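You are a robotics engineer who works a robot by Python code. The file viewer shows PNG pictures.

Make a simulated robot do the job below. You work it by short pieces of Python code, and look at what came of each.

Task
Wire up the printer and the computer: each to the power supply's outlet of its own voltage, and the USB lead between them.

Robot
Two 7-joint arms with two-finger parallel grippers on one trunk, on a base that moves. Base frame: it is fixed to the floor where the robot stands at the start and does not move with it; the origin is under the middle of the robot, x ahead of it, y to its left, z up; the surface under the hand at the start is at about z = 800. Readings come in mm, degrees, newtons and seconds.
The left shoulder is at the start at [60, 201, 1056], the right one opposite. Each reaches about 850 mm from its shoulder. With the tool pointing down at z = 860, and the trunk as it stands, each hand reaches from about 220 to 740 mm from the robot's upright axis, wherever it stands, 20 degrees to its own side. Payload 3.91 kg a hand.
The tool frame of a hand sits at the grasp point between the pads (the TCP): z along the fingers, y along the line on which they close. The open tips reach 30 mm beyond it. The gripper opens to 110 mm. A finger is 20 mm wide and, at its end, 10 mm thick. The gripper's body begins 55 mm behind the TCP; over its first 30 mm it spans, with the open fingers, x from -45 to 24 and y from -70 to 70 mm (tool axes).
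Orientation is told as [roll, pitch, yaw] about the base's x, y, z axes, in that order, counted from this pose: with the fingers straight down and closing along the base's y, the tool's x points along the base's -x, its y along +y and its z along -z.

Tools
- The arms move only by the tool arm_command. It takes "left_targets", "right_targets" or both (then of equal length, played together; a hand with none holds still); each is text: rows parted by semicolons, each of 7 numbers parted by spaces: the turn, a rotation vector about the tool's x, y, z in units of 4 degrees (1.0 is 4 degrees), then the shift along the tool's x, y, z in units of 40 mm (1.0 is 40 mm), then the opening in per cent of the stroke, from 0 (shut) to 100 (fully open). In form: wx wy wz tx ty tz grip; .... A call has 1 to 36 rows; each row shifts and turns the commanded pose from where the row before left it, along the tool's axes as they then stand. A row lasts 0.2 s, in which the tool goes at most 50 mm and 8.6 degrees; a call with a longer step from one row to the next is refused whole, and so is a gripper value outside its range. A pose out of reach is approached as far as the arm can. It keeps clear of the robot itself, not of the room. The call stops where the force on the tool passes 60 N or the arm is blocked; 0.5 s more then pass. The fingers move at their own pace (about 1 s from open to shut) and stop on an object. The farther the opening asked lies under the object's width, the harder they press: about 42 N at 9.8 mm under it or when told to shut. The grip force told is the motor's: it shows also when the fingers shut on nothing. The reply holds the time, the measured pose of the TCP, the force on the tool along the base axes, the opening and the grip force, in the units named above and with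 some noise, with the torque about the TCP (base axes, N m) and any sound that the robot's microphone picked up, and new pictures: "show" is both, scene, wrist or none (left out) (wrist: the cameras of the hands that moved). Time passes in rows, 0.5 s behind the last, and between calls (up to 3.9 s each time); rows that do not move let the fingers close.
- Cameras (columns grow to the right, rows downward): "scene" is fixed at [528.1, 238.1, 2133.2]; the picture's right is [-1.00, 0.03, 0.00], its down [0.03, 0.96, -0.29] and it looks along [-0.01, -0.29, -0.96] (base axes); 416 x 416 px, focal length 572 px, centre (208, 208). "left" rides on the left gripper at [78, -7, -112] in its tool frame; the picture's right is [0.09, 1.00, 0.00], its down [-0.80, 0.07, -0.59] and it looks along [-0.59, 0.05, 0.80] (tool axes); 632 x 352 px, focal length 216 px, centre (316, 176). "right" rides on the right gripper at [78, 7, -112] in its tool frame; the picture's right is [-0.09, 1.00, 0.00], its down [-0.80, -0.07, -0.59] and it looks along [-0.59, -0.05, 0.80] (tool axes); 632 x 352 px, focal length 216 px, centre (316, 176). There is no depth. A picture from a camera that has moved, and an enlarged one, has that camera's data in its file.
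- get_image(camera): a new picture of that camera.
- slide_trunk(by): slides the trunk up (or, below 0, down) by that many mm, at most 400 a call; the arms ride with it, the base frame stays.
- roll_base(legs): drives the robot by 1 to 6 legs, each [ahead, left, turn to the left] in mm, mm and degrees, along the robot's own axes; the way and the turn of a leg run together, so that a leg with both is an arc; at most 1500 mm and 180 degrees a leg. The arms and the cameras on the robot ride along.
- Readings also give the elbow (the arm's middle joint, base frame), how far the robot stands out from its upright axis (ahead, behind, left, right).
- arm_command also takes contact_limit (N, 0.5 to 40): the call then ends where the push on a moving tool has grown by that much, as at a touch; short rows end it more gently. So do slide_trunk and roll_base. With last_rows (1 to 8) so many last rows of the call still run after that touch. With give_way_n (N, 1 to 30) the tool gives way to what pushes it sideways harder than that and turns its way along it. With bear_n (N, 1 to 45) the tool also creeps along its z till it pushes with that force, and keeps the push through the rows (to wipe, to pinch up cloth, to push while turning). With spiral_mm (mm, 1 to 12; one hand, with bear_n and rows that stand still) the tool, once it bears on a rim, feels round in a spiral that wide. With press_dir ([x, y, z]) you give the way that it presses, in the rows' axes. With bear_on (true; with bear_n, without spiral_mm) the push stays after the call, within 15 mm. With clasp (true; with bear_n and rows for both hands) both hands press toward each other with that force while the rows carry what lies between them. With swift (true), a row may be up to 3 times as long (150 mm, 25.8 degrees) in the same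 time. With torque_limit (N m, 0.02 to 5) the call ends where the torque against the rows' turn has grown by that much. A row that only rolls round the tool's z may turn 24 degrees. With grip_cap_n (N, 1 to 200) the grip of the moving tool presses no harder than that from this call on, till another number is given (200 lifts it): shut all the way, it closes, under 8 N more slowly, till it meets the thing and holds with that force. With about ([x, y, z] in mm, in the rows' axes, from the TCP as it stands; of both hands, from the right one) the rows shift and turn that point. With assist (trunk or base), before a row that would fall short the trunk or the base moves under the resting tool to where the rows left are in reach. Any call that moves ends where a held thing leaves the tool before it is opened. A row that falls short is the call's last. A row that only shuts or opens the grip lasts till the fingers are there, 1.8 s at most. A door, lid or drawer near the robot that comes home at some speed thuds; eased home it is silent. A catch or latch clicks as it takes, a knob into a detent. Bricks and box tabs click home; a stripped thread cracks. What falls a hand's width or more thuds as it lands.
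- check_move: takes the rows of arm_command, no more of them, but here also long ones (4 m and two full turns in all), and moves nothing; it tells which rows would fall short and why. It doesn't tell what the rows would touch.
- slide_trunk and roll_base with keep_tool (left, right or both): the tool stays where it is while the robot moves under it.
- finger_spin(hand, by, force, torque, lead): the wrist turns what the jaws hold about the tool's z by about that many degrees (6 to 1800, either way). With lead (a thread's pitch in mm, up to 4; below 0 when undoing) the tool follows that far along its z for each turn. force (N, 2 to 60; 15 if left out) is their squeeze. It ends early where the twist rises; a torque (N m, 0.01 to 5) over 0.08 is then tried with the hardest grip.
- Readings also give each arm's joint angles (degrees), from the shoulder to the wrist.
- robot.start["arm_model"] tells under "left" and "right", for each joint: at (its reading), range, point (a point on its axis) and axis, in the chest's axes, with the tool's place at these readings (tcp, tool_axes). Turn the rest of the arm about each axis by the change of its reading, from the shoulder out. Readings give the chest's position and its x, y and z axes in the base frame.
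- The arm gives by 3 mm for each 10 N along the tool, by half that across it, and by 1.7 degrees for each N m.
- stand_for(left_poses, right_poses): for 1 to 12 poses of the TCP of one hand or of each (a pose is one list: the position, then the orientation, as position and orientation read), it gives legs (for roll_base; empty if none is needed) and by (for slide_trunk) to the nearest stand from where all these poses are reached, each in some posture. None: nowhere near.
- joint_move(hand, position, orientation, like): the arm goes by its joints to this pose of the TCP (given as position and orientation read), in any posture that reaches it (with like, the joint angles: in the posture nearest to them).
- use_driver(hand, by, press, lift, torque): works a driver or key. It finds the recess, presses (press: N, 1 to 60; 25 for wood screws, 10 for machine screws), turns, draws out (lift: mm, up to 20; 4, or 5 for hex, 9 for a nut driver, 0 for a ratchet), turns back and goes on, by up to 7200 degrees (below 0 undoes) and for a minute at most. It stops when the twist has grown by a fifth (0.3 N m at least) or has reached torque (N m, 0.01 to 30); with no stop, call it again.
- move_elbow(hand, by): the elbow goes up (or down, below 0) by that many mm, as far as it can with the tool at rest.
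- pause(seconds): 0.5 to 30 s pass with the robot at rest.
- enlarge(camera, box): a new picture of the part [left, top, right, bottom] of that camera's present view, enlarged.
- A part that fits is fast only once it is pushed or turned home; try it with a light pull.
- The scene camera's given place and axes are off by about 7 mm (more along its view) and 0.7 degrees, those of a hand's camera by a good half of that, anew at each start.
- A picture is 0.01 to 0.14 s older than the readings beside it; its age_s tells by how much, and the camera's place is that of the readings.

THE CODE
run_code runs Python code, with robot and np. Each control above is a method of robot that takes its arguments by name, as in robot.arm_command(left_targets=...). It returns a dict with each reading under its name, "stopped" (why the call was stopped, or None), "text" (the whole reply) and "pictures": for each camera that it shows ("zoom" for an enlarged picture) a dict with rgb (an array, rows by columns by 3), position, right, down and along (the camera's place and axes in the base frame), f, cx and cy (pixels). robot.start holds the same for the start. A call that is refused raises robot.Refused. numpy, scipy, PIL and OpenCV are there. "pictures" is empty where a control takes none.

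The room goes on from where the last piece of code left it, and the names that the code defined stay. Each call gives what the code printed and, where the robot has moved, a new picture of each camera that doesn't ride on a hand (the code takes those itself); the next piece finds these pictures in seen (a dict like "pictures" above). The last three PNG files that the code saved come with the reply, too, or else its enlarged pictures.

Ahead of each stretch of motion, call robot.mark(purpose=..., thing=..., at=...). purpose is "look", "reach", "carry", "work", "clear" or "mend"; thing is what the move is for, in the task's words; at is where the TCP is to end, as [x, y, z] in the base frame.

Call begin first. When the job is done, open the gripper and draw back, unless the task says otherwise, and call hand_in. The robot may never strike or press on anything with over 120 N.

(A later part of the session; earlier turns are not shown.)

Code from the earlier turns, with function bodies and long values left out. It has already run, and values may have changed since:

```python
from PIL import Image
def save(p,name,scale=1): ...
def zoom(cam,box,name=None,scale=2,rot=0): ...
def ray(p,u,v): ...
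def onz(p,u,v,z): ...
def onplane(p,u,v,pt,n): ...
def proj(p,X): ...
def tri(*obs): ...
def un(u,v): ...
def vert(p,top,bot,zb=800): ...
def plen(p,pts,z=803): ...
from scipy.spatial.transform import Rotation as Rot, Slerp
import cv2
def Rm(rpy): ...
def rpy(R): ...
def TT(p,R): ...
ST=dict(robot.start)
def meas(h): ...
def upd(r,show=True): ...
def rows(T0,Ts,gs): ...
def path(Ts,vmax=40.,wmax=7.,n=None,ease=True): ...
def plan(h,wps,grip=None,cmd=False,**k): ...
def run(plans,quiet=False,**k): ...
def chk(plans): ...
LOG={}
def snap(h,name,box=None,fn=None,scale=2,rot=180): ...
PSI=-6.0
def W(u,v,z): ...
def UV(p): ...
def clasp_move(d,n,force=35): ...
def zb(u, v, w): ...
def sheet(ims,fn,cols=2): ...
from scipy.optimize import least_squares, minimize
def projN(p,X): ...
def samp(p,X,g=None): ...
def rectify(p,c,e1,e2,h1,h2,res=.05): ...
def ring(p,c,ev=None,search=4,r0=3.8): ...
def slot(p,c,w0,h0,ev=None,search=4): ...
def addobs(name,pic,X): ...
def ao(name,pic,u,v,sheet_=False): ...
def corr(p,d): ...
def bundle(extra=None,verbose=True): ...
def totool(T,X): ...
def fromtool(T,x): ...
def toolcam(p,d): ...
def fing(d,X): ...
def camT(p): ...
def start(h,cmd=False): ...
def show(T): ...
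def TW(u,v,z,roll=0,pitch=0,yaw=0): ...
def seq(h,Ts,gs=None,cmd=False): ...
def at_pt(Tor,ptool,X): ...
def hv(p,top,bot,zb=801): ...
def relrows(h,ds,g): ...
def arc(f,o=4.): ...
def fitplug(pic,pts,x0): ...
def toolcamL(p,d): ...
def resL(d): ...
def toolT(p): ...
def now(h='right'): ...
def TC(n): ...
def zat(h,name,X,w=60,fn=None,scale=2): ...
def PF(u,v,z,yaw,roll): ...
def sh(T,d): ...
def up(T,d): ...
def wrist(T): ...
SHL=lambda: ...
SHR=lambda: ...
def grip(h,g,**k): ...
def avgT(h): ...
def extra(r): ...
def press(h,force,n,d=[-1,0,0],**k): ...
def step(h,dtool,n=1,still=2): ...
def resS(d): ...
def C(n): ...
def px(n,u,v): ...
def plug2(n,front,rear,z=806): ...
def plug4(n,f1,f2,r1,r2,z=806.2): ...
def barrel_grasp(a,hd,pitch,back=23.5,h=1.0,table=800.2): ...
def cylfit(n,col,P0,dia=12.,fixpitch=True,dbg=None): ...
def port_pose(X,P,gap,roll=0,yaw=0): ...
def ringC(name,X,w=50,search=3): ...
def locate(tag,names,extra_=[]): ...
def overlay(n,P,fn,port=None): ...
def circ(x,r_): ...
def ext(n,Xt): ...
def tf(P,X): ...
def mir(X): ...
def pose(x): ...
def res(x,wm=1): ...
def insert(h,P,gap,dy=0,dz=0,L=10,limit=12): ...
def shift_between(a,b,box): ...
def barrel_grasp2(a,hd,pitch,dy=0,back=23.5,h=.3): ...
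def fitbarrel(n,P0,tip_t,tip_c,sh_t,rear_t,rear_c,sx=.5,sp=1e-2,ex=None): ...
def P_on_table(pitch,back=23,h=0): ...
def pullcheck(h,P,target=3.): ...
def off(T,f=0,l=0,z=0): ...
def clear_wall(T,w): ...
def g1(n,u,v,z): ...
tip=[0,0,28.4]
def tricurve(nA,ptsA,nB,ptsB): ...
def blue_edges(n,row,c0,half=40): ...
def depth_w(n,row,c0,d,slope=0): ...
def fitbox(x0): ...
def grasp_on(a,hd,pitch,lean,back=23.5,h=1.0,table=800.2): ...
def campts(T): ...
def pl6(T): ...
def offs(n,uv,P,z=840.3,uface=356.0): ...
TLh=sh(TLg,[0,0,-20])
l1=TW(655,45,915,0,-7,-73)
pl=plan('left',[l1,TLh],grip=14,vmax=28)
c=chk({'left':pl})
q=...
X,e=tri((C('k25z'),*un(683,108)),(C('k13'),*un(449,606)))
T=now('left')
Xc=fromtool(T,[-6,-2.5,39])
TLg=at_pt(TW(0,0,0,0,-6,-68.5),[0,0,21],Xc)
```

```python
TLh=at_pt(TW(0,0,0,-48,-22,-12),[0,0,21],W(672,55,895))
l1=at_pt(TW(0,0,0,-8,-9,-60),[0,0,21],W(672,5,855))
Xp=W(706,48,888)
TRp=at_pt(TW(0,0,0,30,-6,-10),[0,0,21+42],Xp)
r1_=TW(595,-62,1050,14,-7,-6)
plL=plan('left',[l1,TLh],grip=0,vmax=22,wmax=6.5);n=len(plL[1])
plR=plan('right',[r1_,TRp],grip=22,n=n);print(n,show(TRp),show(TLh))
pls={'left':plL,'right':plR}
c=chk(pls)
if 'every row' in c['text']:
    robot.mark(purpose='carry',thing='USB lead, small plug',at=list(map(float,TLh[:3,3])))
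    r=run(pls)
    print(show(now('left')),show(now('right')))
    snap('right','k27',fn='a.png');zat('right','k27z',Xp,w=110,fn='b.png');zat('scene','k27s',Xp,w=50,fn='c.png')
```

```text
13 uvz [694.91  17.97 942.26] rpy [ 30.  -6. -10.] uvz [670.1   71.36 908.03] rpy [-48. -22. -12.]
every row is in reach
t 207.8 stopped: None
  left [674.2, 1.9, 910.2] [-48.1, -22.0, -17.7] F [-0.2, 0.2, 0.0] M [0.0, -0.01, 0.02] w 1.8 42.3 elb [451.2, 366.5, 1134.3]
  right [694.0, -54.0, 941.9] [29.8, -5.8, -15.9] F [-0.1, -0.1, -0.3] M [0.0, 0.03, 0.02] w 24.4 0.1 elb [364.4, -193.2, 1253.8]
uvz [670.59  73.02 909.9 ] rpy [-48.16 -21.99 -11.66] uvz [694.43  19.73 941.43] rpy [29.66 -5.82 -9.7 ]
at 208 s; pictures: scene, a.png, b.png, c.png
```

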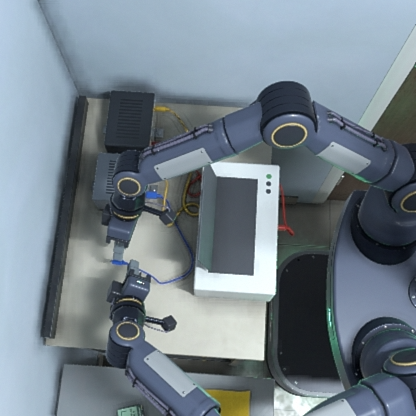

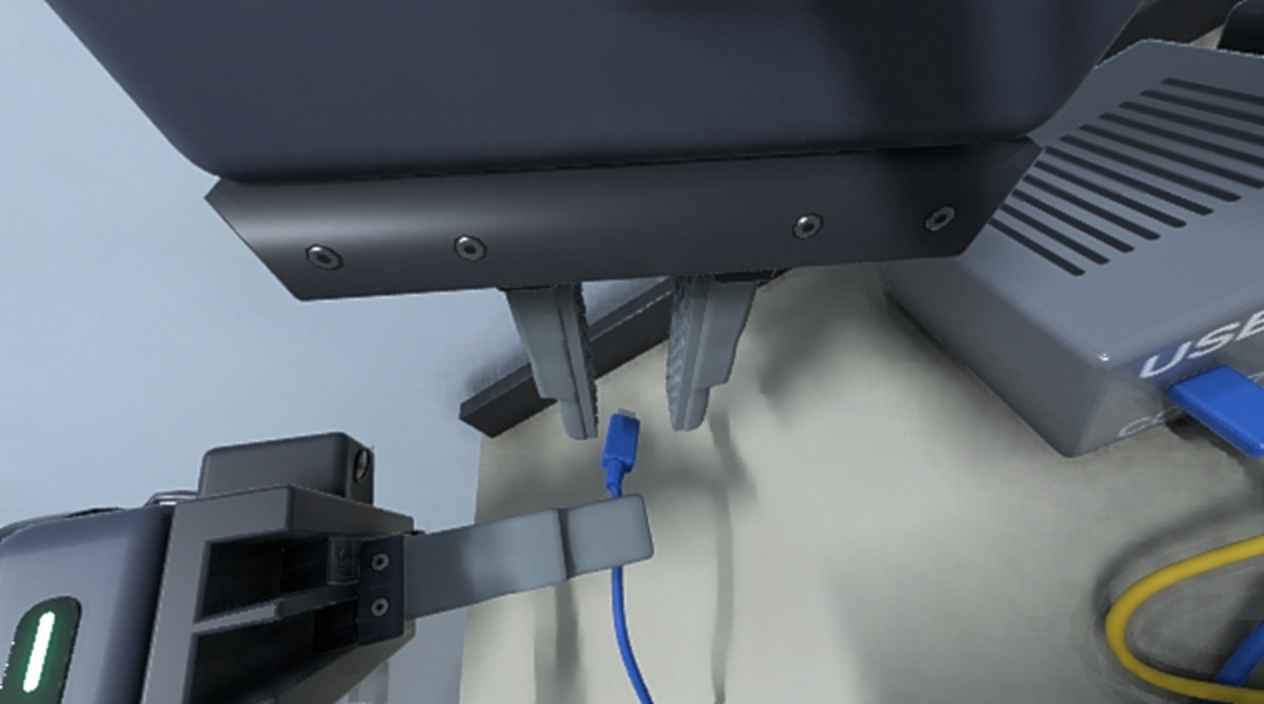

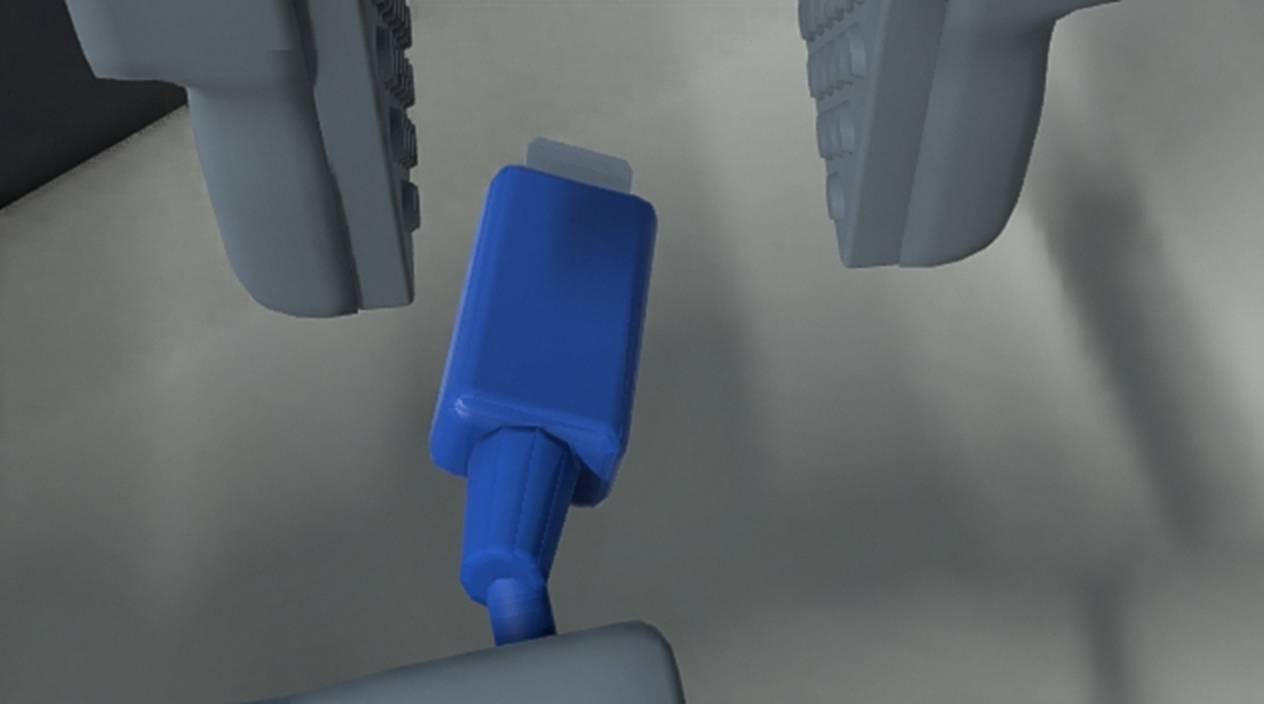

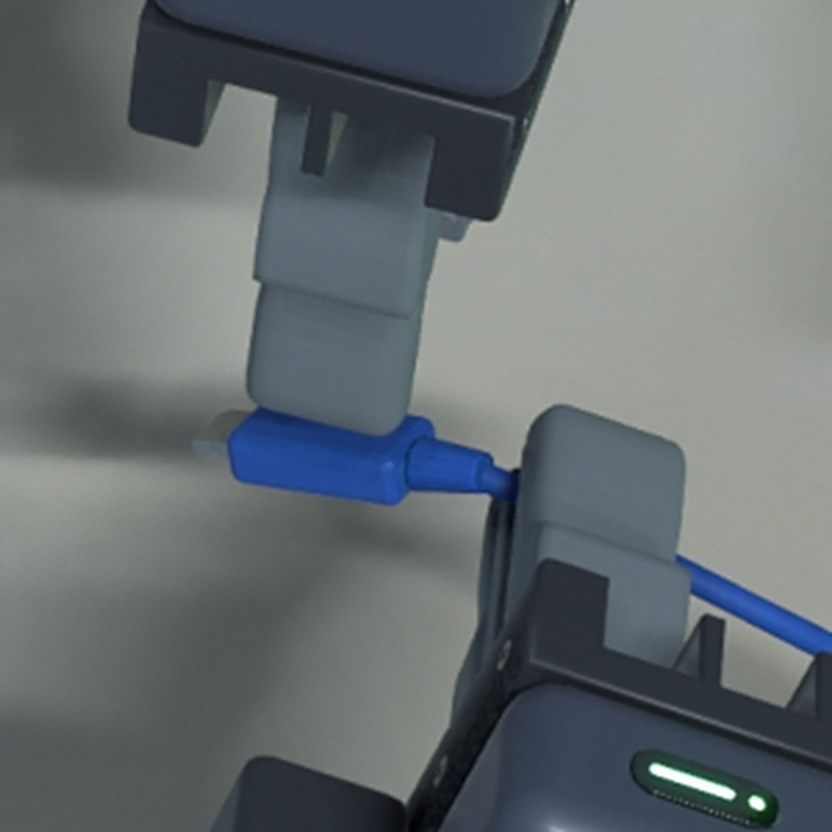

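```python
from scipy.spatial import ConvexHull
def sph(n=60):
    i=np.arange(n)+.5;ph=np.arccos(1-2*i/n);th=np.pi*(1+5**.5)*i
    return np.r_[np.c_[np.cos(th)*np.sin(ph),np.sin(th)*np.sin(ph),np.cos(ph)],np.eye(3),-np.eye(3)]
SP=sph(120)
def rbox(x0,x1,w,t,r): return np.concatenate([np.array([x,y,z])+r*SP for x in(x0+r,x1-r) for y in(-w/2+r,w/2-r) for z in(-t/2+r,t/2-r)])
def cone(x0,r0,x1,r1):
    th=np.linspace(0,2*np.pi,24,endpoint=False);return np.r_[np.c_[np.full(24,x0),r0*np.cos(th),r0*np.sin(th)],np.c_[np.full(24,x1),r1*np.cos(th),r1*np.sin(th)]]
def projM(p,X):
    X=X-p['position'];a=X@p['along'];return np.c_[p['cx']+p['f']*(X@p['right'])/a,p['cy']+p['f']*(X@p['down'])/a]
def sdist(q,pts):
    h=ConvexHull(pts);return (q@h.equations[:,:2].T+h.equations[:,2]).max(1)
def contour(n,keep):
    im=LOG[n]['rgb'].astype(float);s=(im[...,2]-im[...,0])/(im[...,2]+im[...,0]+10)
    s4=cv2.resize(s,None,fx=4,fy=4,interpolation=cv2.INTER_CUBIC);m=(s4>.3).astype(np.uint8)
    cs,_=cv2.findContours(m,cv2.RETR_EXTERNAL,cv2.CHAIN_APPROX_NONE);c=max(cs,key=len)[:,0,:].astype(float) if keep is None else np.concatenate([c_[:,0,:] for c_ in cs if len(c_)>200]).astype(float)
    c=(c+.5)/4;c=c[::8]
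    uv=c*2 if LOG[n]['hand']=='scene' else np.c_[1264-2*c[:,0],704-2*c[:,1]]
    return c[keep(uv[:,0],uv[:,1])]
def fitplug(views,P0,dims,free=(),sp=None,ex=None,quiet=False):
    # views: (camera dict, contour, weight, free 2D shift)
    names=list(free);ns=sum(2 for v in views if v[3])
    def unpack(x):
        P=P0.copy();P[:3,:3]=P0[:3,:3]@Rot.from_rotvec(np.radians(x[3:6])).as_matrix();P[:3,3]=fromtool(P0,[-12.5+x[0],x[1],x[2]])+P[:3,:3]@[12.5,0,0]
        d=dict(dims);d.update({k:dims[k]+x[6+i] for i,k in enumerate(names)});return P,d
    def res(x):
        P,d=unpack(x);out=[];j=6+len(names)
        B=rbox(-d['L'],0,d['w'],d['t'],d['r'])@P[:3,:3].T+P[:3,3];K=cone(-d['L'],d['r0'],-d['L']-d['l'],d['r1'])@P[:3,:3].T+P[:3,3]
        for p,c,wt,fs in views:
            q=c
            if fs: q=c+x[j:j+2];out.append(x[j:j+2]/fs);j+=2
            out.append(np.minimum(sdist(q,projM(p,B)),sdist(q,projM(p,K)))*wt)
        out.append(x[6:6+len(names)]/.5)
        if sp is not None: out.append(x[:6]/np.array(sp))
        if ex: out.append(ex(P))
        return np.concatenate(out)
    s=least_squares(res,np.zeros(6+len(names)+ns),loss='soft_l1',f_scale=.5,diff_step=None,x_scale=1.)
    P,d=unpack(s.x)
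    if not quiet: print('x',s.x.round(2),'rms',np.sqrt(np.mean(s.fun**2)).round(2),{k:round(v,2) for k,v in d.items()})
    return P,d
def drawplug(n,p,P,d,fn,extra_pts=None):
    im=cv2.resize(LOG[n]['rgb'],None,fx=2,fy=2,interpolation=cv2.INTER_CUBIC)
    for M in (rbox(-d['L'],0,d['w'],d['t'],d['r']),cone(-d['L'],d['r0'],-d['L']-d['l'],d['r1']),rbox(0,TIPL,8.3,2.5,.6)):
        q=projM(p,M@P[:3,:3].T+P[:3,3])*2;h=ConvexHull(q);cv2.polylines(im,[np.round((q[h.vertices]-.5)*8).astype(np.int32)],True,(255,255,0),1,cv2.LINE_AA,3)
    if extra_pts is not None:
        for a in projM(p,extra_pts)*2: cv2.circle(im,(int(a[0]),int(a[1])),2,(255,0,0),-1)
    Image.fromarray(im if LOG[n]['hand']=='scene' else im[::-1,::-1]).save(fn)
TIPL=6.7
D0=dict(L=25,w=12.5,t=8,r=1.3,r0=3.5,r1=2.8,l=10)
cA=contour('k27z',lambda u,v:(v<575)&(u>400)&(u<700))
cS=contour('k27s',lambda u,v:(u<480)&(u>200)&(v>380)&(v<520)&~((u>255)&(u<410)&(v<440)))
P0=PF(718,48,885,-10,35);P0[:3,:3]=TT([0,0,0],[0,0,0])[:3,:3]*0+Rot.from_euler('xyz',[45,15,-12+PSI],degrees=True).as_matrix()
X,e=tri((C('k27z'),*un(530,455)),(C('k27s'),410/2,462/2));print(UV(X),e)
P0[:3,3]=X+P0[:3,0]*25
Pw,D1=fitplug([(C('k27z'),cA,1.,0),(C('k27s'),cS,1.,15)],P0,D0,free=('w','t','r','r0','r1','l'))
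print(UV(Pw[:3,3]),UV(Pw[:3,0]),UV(Pw[:3,1]))
drawplug('k27z',C('k27z'),Pw,D1,'a.png');drawplug('k27s',C('k27s'),Pw,D1,'b.png')
```

```text
[692.91  50.94 900.27] [0.13921533486971185, 0.1392153348697315]
x [-1.91  0.54  0.37 -1.85  4.56  0.17 -0.13 -0.45  0.28  0.14 -0.12 -0.01
  2.94 -1.97] rms 0.34 {'L': 25, 'w': np.float64(12.37), 't': np.float64(7.55), 'r': np.float64(1.58), 'r0': np.float64(3.64), 'r1': np.float64(2.68), 'l': np.float64(9.99)}
[714.86  47.13 894.26] [ 0.94 -0.14 -0.31] [0.32 0.68 0.66]
at 208 s; pictures: a.png, b.png
```

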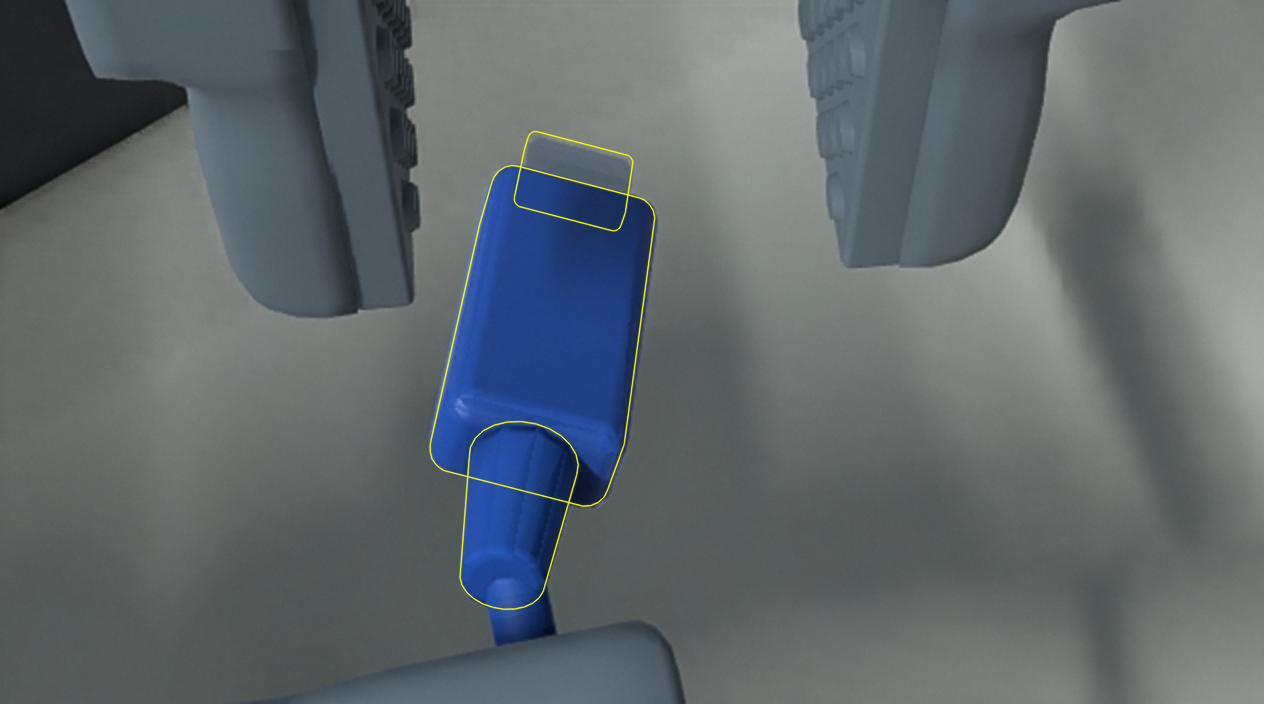

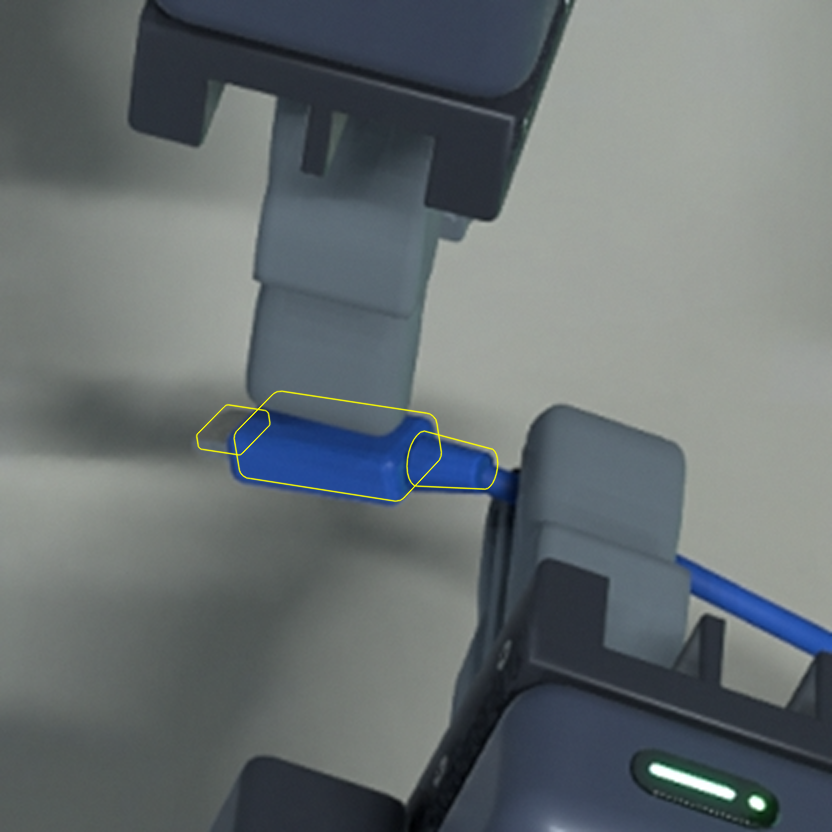

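```python
def Phand(pitch,back,depth):
    P=np.eye(4);P[:3,:3]=Rm([0,-pitch,0]).T;P[:3,3]=np.array([9.7,0,28.4])+P[:3,:3]@[back,0,depth];return P
Pb_nom=Phand(12,24,7.5);TRg=Pw@np.linalg.inv(Pb_nom);print(show(TRg))
def boxpts(x,y,z,n=(5,4,14)):
    return np.array([[a,b,c] for a in np.linspace(*x,n[0]) for b in np.linspace(*y,n[1]) for c in np.linspace(*z,n[2])])
def handpts(T,w):
    f=[boxpts((-9.7,9.7),(s*w/2,s*(w/2+10)),(6,28.4)) for s in(1,-1)]+[boxpts((-12,12),(s*w/2,s*(w/2+18)),(-56,6)) for s in(1,-1)]
    b=[boxpts((-27,27),(-56,56),(-115,-52),(8,16,10)),boxpts((-48,-24),(-20,20),(-110,-56),(5,8,8)),boxpts((60,102),(-22,28),(-150,-95),(6,6,6))]
    return [tf(T,np.concatenate(q)) for q in(f,b)]
from scipy.spatial import cKDTree
TLn=now('left')
def clear2(TR,w):
    a=handpts(TR,w);b=handpts(TLn,2);return [[round(float(cKDTree(x).query(y)[0].min()),1) for x in a] for y in b]
print(clear2(TRg,22),clear2(sh(TRg,[0,0,-14]),22))
print(UV(wrist(TRg)),np.concatenate(handpts(TRg,22))[:,2].min())
TRh=sh(TRg,[0,0,-15])
pl=plan('right',[TRh],grip=20,vmax=12);c=chk({'right':pl})
```

```text
uvz [698.29  33.92 915.82] rpy [ 42.12   9.35 -16.97]
[[6.0, 58.4], [50.3, 36.4]] [[9.7, 72.4], [52.1, 46.4]]
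[ 681.78 -104.8  1065.85] 879.5610019970175
every row is in reach
at 208 s; pictures: scene
```

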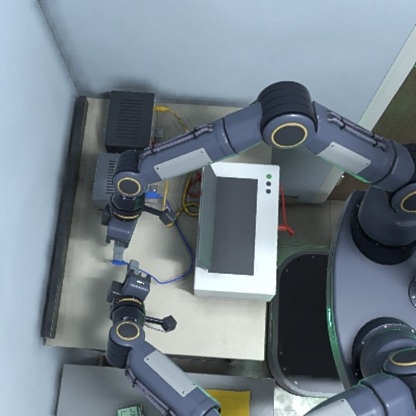

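```python
robot.mark(purpose='reach',thing='USB lead, small plug',at=list(map(float,TRg[:3,3])))
r=run({'right':pl})
snap('right','k28z',zb(635,430,110),fn='b.png')
cB=contour('k28z',lambda u,v:(u>400)&(u<850)&(v<640))
Pw2,_=fitplug([(C('k28z'),cB,1.,0),(C('k27z'),cA,1.,4),(C('k27s'),cS,1.,15)],Pw,D1)
T=toolT(LOG['k28z']);Prel=np.linalg.inv(T)@Pw2;print(Prel.round(2));print(show(Pw2@np.linalg.inv(Pb_nom)),show(T))
drawplug('k28z',C('k28z'),Pw2,D1,'a.png')
```

```text
t 209.4 stopped: None
  left [674.2, 1.9, 909.9] [-48.1, -21.9, -17.7] F [-0.1, 0.4, -0.2] M [-0.02, -0.01, -0.02] w 1.8 41.7 elb [451.2, 366.5, 1134.3]
  right [696.0, -52.2, 928.0] [42.5, 9.2, -23.1] F [0.6, 0.5, 0.3] M [-0.03, 0.03, -0.03] w 21.6 0.1 elb [383.1, -225.7, 1213.7]
x [-0.76 -0.65 -0.   -0.05 -0.37 -0.18 -3.8  -4.5   6.57 -2.67] rms 4.37 {'L': 25, 'w': np.float64(12.37), 't': np.float64(7.55), 'r': np.float64(1.58), 'r0': np.float64(3.64), 'r1': np.float64(2.68), 'l': np.float64(9.99)}
[[ -0.98  -0.    -0.21 -15.21]
 [ -0.     1.     0.01  -0.78]
 [  0.21   0.01  -0.98  41.12]
 [  0.     0.     0.     1.  ]]
uvz [697.24  33.68 915.66] rpy [ 41.97   9.19 -17.35] uvz [696.25  23.75 927.  ] rpy [ 42.41   9.14 -17.18]
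at 209 s; pictures: scene, b.png, a.png
```

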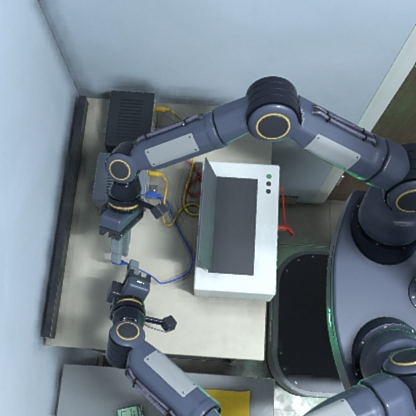

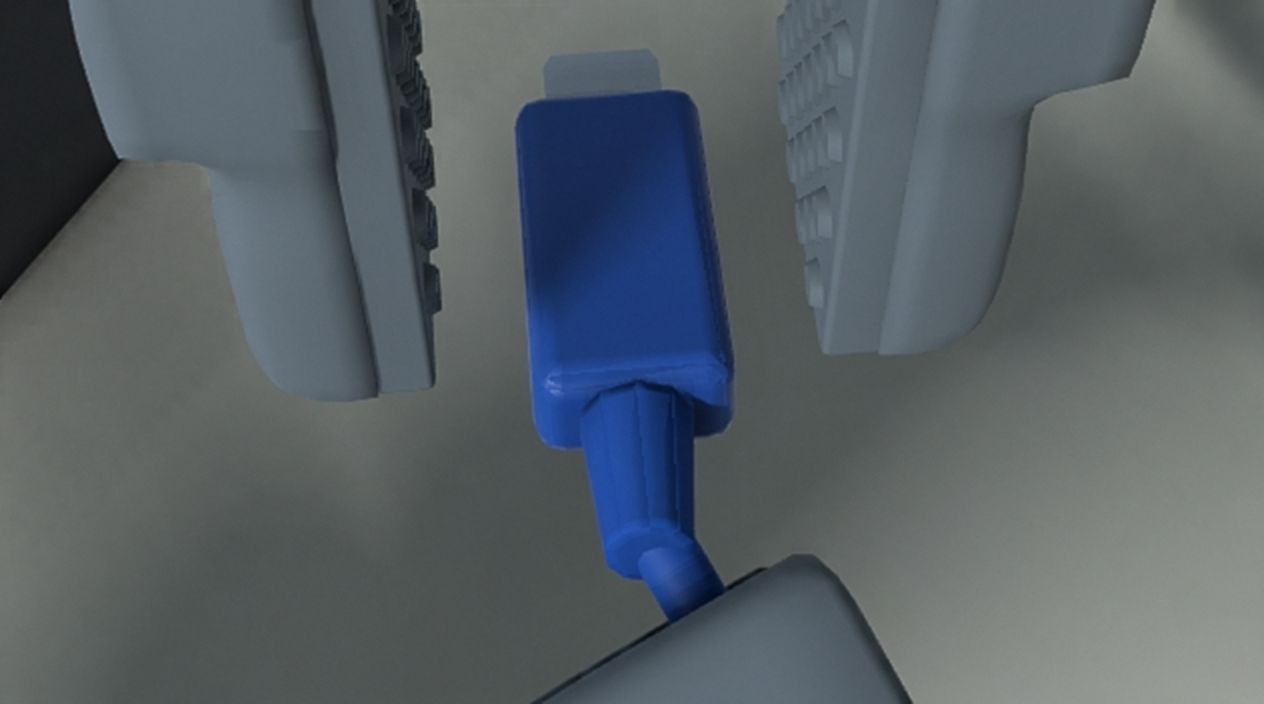

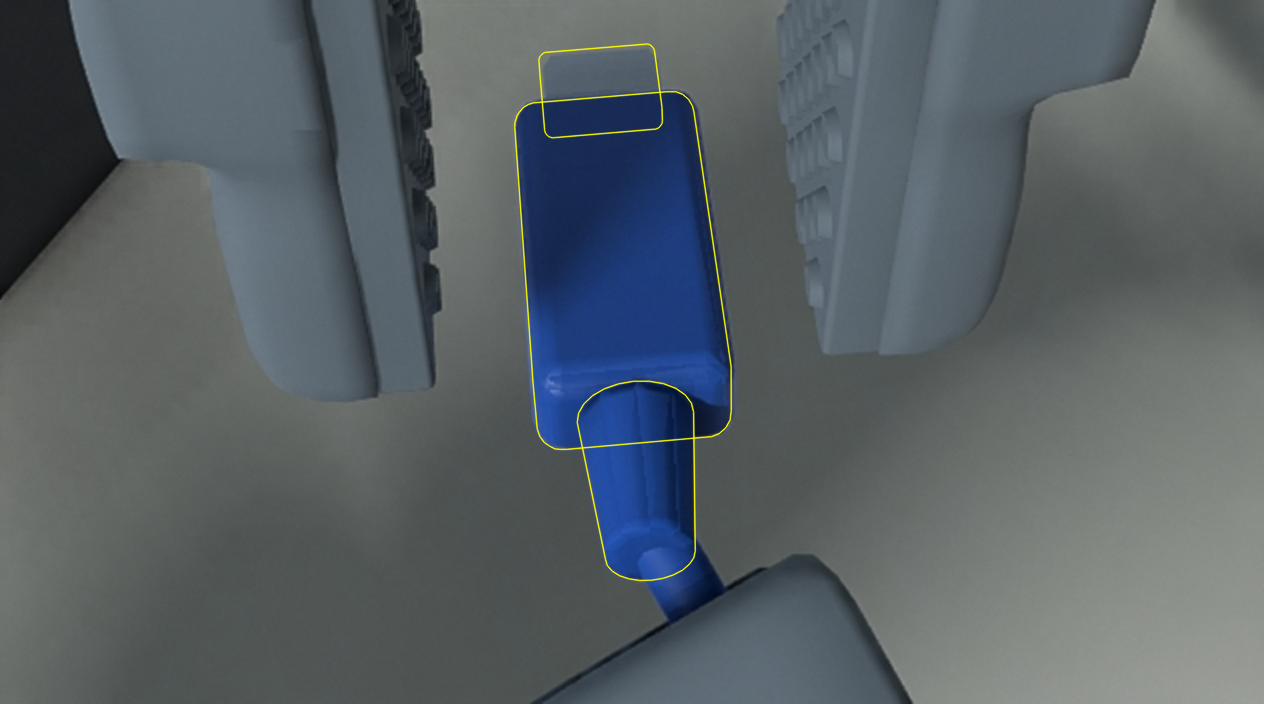

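```python
T0=now('right')
r=run({'right':(T0,[sh(T0,[0,-.3,5]),sh(T0,[0,-.6,11]),sh(T0,[0,-.6,15])],[19,18,17])},quiet=True)
snap('right','k29a',zb(635,405,110),fn='a.png')
grip('right',0)
print(ST['left_contact_force'])
snap('right','k29z',zb(635,405,110),fn='b.png')
zat('scene','k29s',fromtool(Pw2,[-10,0,0]),w=40,fn='c.png')
```

```text
right w 11.9 gf 42.4 F [0.5, -0.9, 0.7] None
[-0.7, 0.2, 0.8]
at 212 s; pictures: scene, a.png, b.png, c.png
```

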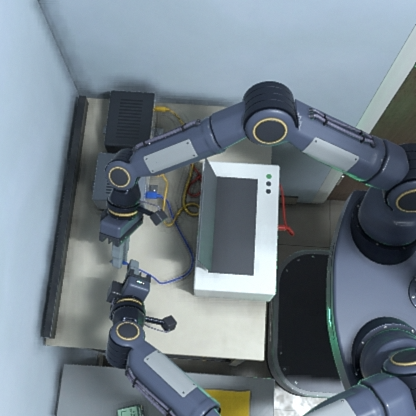

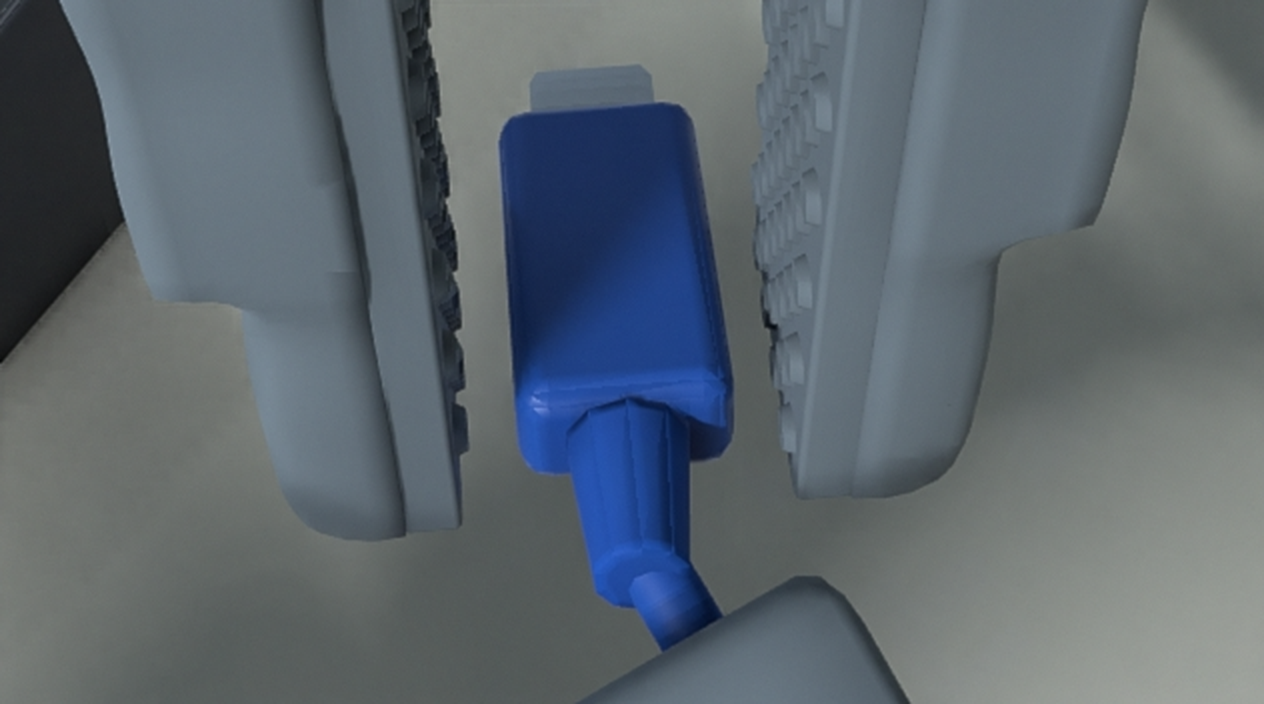

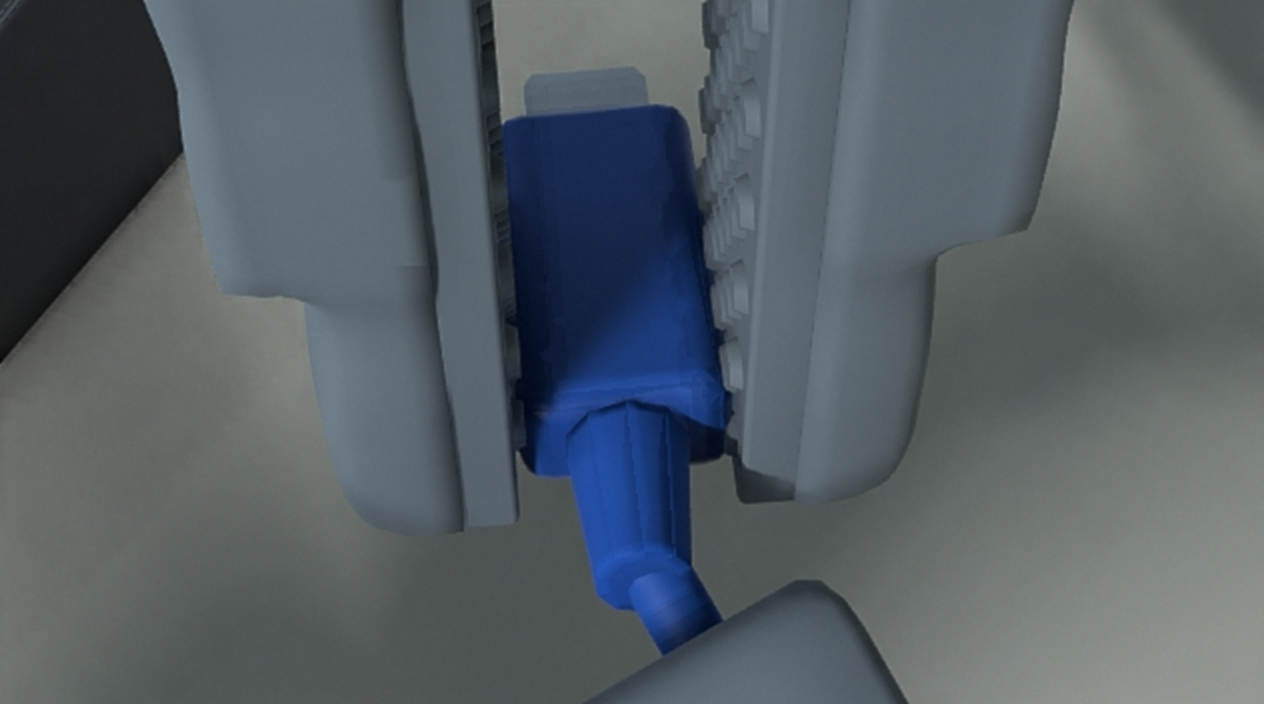

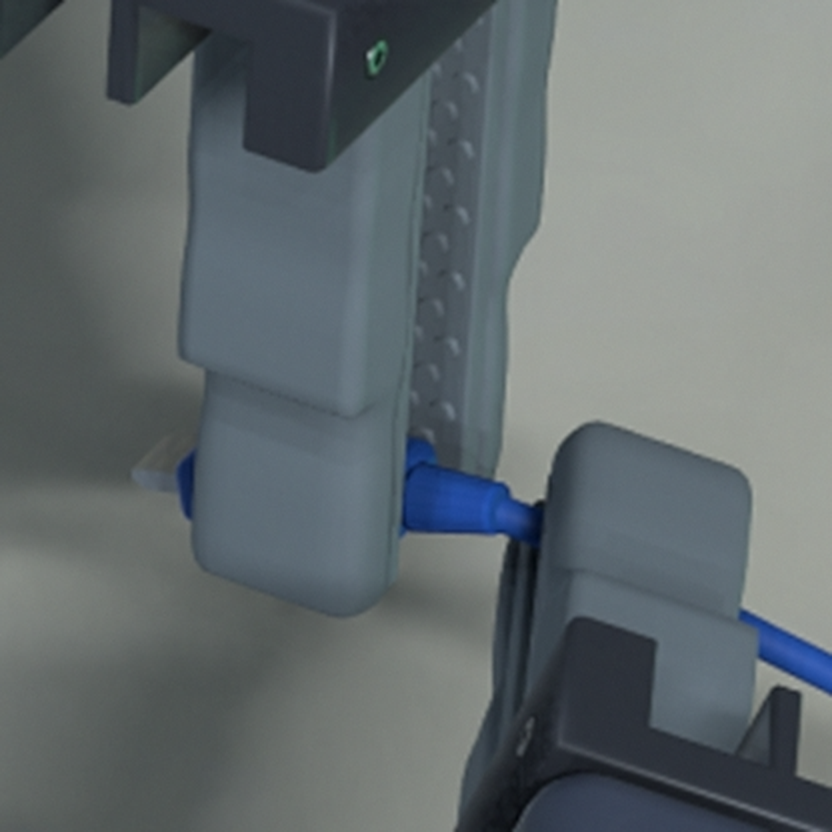

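```python
cC=contour('k29z',lambda u,v:((v<122)&(u>520)&(u<690))|((v>450)&(v<560)&(u>535)&(u<715)))
Tt=toolT(LOG['k29z']);Pn=Pb_nom.copy();Pn[:3,3]=Prel[:3,3]-[0,-.6,15]
Pq,_=fitplug([(C('k29z'),cC,1.,0)],Tt@Pn,D1,sp=[1,1,.7,1,1.5,1]);Pb=np.linalg.inv(Tt)@Pq;print(Pb.round(3))
TL0=now('left');T0=now('right')
wL=[sh(TL0,[2,0,-35]),TW(625,140,965,-18,-12,-45),TW(590,150,975,0,-8,-72)]
wR=[TW(690,22,960,30,4,-17),TW(660,-15,1070,8,-8,-18),TW(605,-130,1100,0,-10,-22),TW(585,-240,1050,0,-8,-25)]
_,TsR,_=plan('right',wR,grip=0,vmax=27)
_,TsL,_=plan('left',wL,grip=9,n=12)
TsL=[TL0,TL0]+list(TsL);TsR=[T0]*5+list(TsR);TsL+= [TsL[-1]]*(len(TsR)-len(TsL))
pls={'left':(TL0,TsL,np.full(len(TsL),9.)),'right':(T0,TsR,np.zeros(len(TsR)))};print(len(TsR))
A=W(638,-128,840)
for T in TsR[5:]:
    q=fromtool(T@Pb,[-25,0,0]);print(UV(q).round(),np.linalg.norm(q-A).round(),(75+np.linalg.norm(q-W(600,-75,802))).round(),campts(T)[:,[0,2]].min(0).round())
c=chk(pls)
```

```text
x [ 0.91  0.1  -0.17 -0.73 -0.19  0.52] rms 0.32 {'L': 25, 'w': np.float64(12.37), 't': np.float64(7.55), 'r': np.float64(1.58), 'r0': np.float64(3.64), 'r1': np.float64(2.68), 'l': np.float64(9.99)}
[[ -0.98   0.01  -0.2  -16.07]
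 [  0.01   1.     0.01   0.04]
 [  0.2    0.01  -0.98  26.44]
 [  0.     0.     0.     1.  ]]
23
[692.  48. 908.] 196.0 262.0 [584. 994.]
[689.  43. 921.] 196.0 265.0 [ 581. 1012.]
[683.  34. 944.] 198.0 272.0 [ 575. 1041.]
[678.  26. 968.] 204.0 284.0 [ 567. 1069.]
[674.  18. 992.] 214.0 299.0 [ 559. 1095.]
[ 668.    9. 1017.] 226.0 315.0 [ 550. 1118.]
[ 661.   -3. 1040.] 237.0 331.0 [ 539. 1139.]
[ 649.  -23. 1055.] 240.0 338.0 [ 526. 1153.]
[ 636.  -45. 1064.] 238.0 341.0 [ 514. 1162.]
[ 624.  -69. 1070.] 238.0 344.0 [ 503. 1168.]
[ 613.  -94. 1075.] 238.0 349.0 [ 493. 1173.]
[ 604. -119. 1077.] 240.0 354.0 [ 484. 1175.]
[ 596. -145. 1076.] 240.0 358.0 [ 478. 1175.]
[ 590. -170. 1069.] 238.0 359.0 [ 474. 1168.]
[ 585. -194. 1058.] 234.0 358.0 [ 470. 1158.]
[ 582. -217. 1044.] 229.0 356.0 [ 469. 1145.]
[ 581. -231. 1033.] 226.0 355.0 [ 468. 1135.]
[ 580. -238. 1028.] 225.0 354.0 [ 468. 1130.]
every row is in reach
at 212 s; pictures: scene
```

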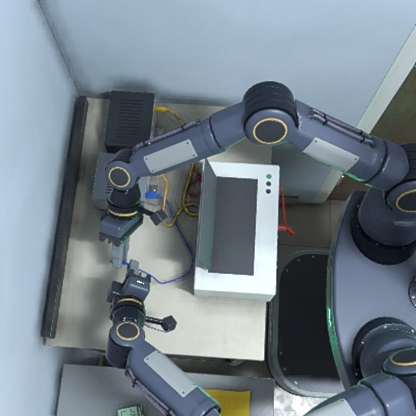

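```python
robot.mark(purpose='carry',thing='USB lead, small plug',at=list(map(float,TsR[-1][:3,3])))
r=run(pls)
print(show(now('left')),show(now('right')))
snap('right','k30',fn='a.png');zat('left','k30l',W(590,-120,850),w=170,fn='b.png');snap('scene','k30s',[110,110,260,260],fn='c.png',scale=2)
```

```text
t 217.0 stopped: None
  left [601.0, 86.3, 974.5] [0.0, -7.8, -77.9] F [0.1, -1.1, 0.3] M [-0.02, -0.02, -0.01] w 9.7 0.0 elb [395.3, 336.1, 1265.9]
  right [555.6, -304.4, 1048.7] [0.2, -8.1, -31.1] F [-0.6, -0.9, 0.7] M [-0.02, -0.04, -0.01] w 11.9 41.9 elb [241.3, -216.6, 1353.5]
uvz [589.2  148.07 973.76] rpy [  0.14  -7.81 -71.93] uvz [ 583.45 -243.07 1048.56] rpy [  0.16  -8.08 -25.01]
at 217 s; pictures: scene, a.png, b.png, c.png
```

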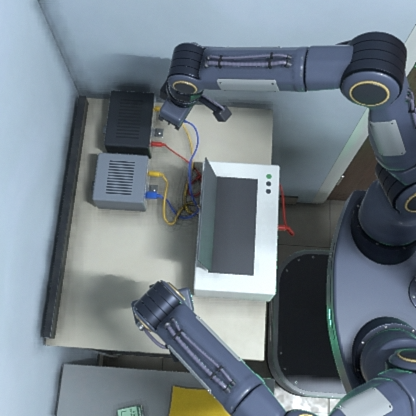

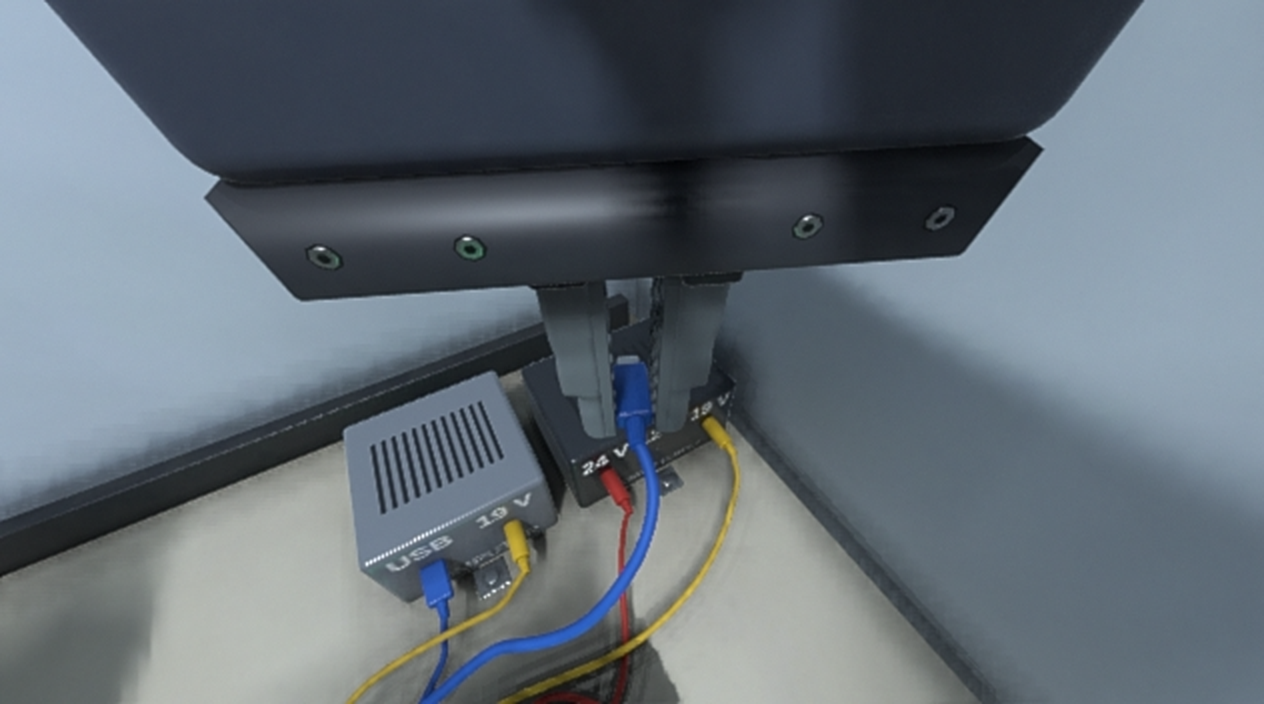

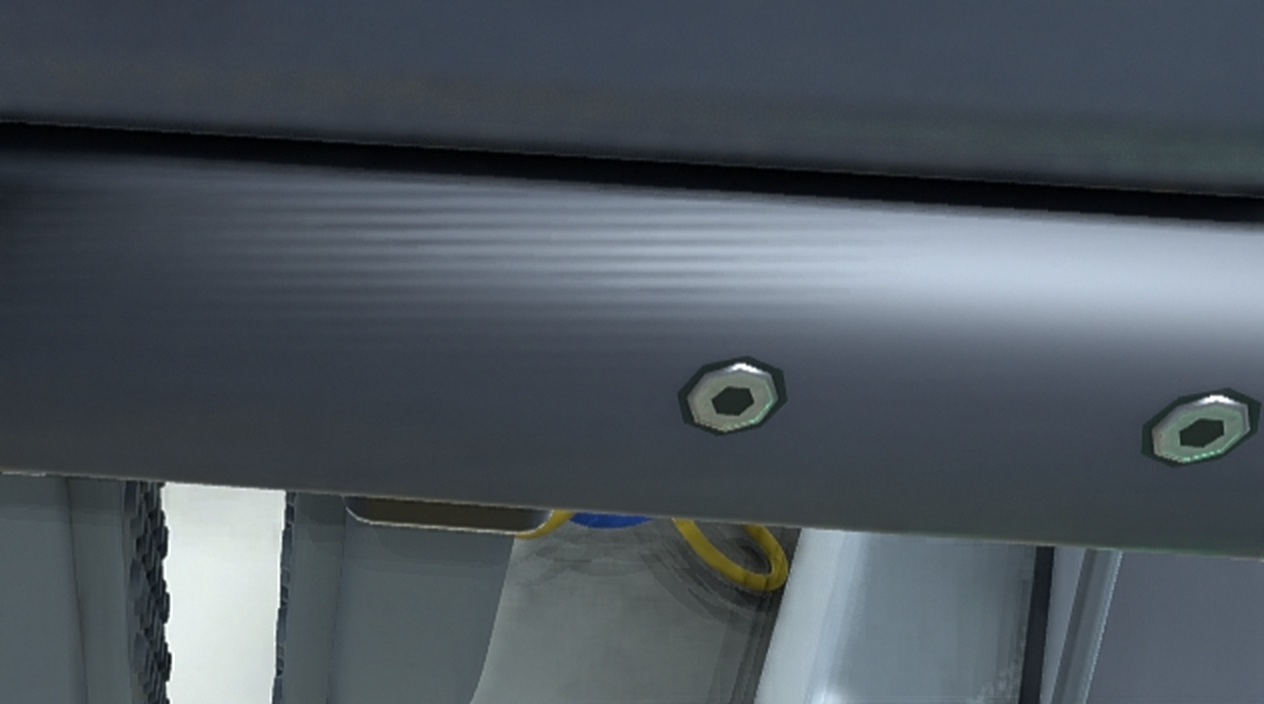

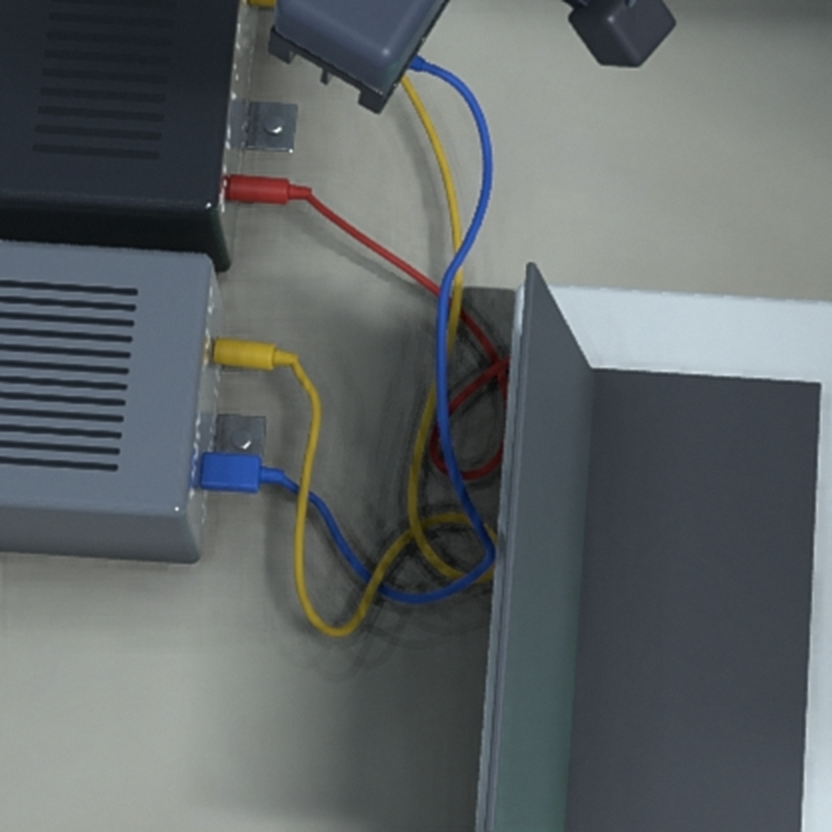

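```python
wR=[TW(535,-268,985,0,-8,-28),TW(465,-275,915,0,-8,-32),TW(385,-275,885,0,-8,-35)]
plR=plan('right',wR,grip=0,vmax=17);n=len(plR[1])
TLp=at_pt(TW(0,0,0,0,-8,0),[-9.7,0,28.4],W(345,-12,889))
wL=[TW(470,160,990,0,-8,-55),TW(365,115,985,0,-8,-22),TW(330,25,955,0,-8,-4),TLp]
plL=plan('left',wL,grip=[20,60,95,100],n=n);print(n,show(TLp))
pls={'left':plL,'right':plR}
for T,g in zip(plL[1],plL[2]): print(show(T),round(g))
c=chk(pls)
TLe=up(TLp,[72,-25,0])
c=chk({'left':(now('left'),wL+[TLe],[100]*5),'right':(now('right'),wR+[TW(365,-215,890,0,-10,0),TW(385,-173,865,0,-12,0)],[0]*5)})
```

```text
18 uvz [331.44 -12.   915.77] rpy [-0. -8.  0.]
uvz [579.65 149.93 975.4 ] rpy [  0.13  -7.83 -70.87] 10
uvz [560.22 153.44 978.77] rpy [  0.1   -7.87 -68.63] 11
uvz [531.05 157.77 983.65] rpy [  0.06  -7.93 -64.95] 14
uvz [501.58 160.47 987.81] rpy [  0.02  -7.98 -60.68] 17
uvz [472.86 160.27 989.98] rpy [  0.    -8.   -55.59] 20
uvz [449.77 156.91 989.88] rpy [  0.    -8.   -50.36] 26
uvz [430.42 151.87 989.5 ] rpy [ -0.    -8.   -45.13] 33
uvz [413.55 145.49 988.88] rpy [ -0.   -8.  -39.9] 39
uvz [398.35 137.93 988.03] rpy [  0.    -8.   -34.66] 45
uvz [384.22 129.26 986.96] rpy [ -0.    -8.   -29.43] 51
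uvz [370.66 119.47 985.64] rpy [ -0.   -8.  -24.2] 57
uvz [357.4  106.31 983.3 ] rpy [  0.    -8.   -18.97] 66
uvz [345.28  83.74 977.51] rpy [  0.    -8.   -13.74] 75
uvz [335.56  56.84 968.97] rpy [ 0.   -8.   -8.84] 83
uvz [330.18  29.79 957.62] rpy [ 0.   -8.   -4.66] 93
uvz [330.27   6.48 939.22] rpy [ 0.   -8.   -1.68] 97
uvz [330.92  -6.18 923.72] rpy [-0.   -8.   -0.42] 99
uvz [331.44 -12.   915.77] rpy [ 0. -8. -0.] 100
every row is in reach
every row is in reach
at 217 s; pictures: scene
```

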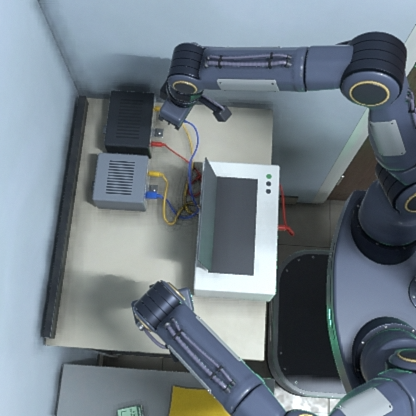

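```python
robot.mark(purpose='carry',thing='USB lead, small plug',at=list(map(float,wR[-1][:3,3])))
r=run(pls)
print(show(now('left')),show(now('right')),UV(ST['right_elbow']),UV(ST['left_elbow']))
snap('right','k31',fn='a.png');snap('left','k31l',fn='b.png');snap('scene','k31s',[130,120,290,280],fn='c.png',scale=2)
```

```text
t 221.4 stopped: None
  left [325.9, -46.0, 917.5] [0.1, -7.9, -6.6] F [0.9, 0.3, 0.5] M [0.02, -0.02, -0.02] w 109.8 0.0 elb [318.3, 190.9, 1338.5]
  right [355.7, -314.7, 885.6] [0.1, -7.8, -41.3] F [0.1, 0.3, 0.5] M [-0.02, -0.01, -0.01] w 11.9 42.1 elb [194.6, -237.3, 1364.9]
uvz [330.27 -11.11 916.84] rpy [ 0.05 -7.81 -0.59] uvz [ 384.38 -273.41  886.04] rpy [  0.16  -7.82 -35.3 ] [ 218.34 -215.66 1364.9 ] [ 296.6   223.13 1338.5 ]
at 221 s; pictures: scene, a.png, b.png, c.png
```

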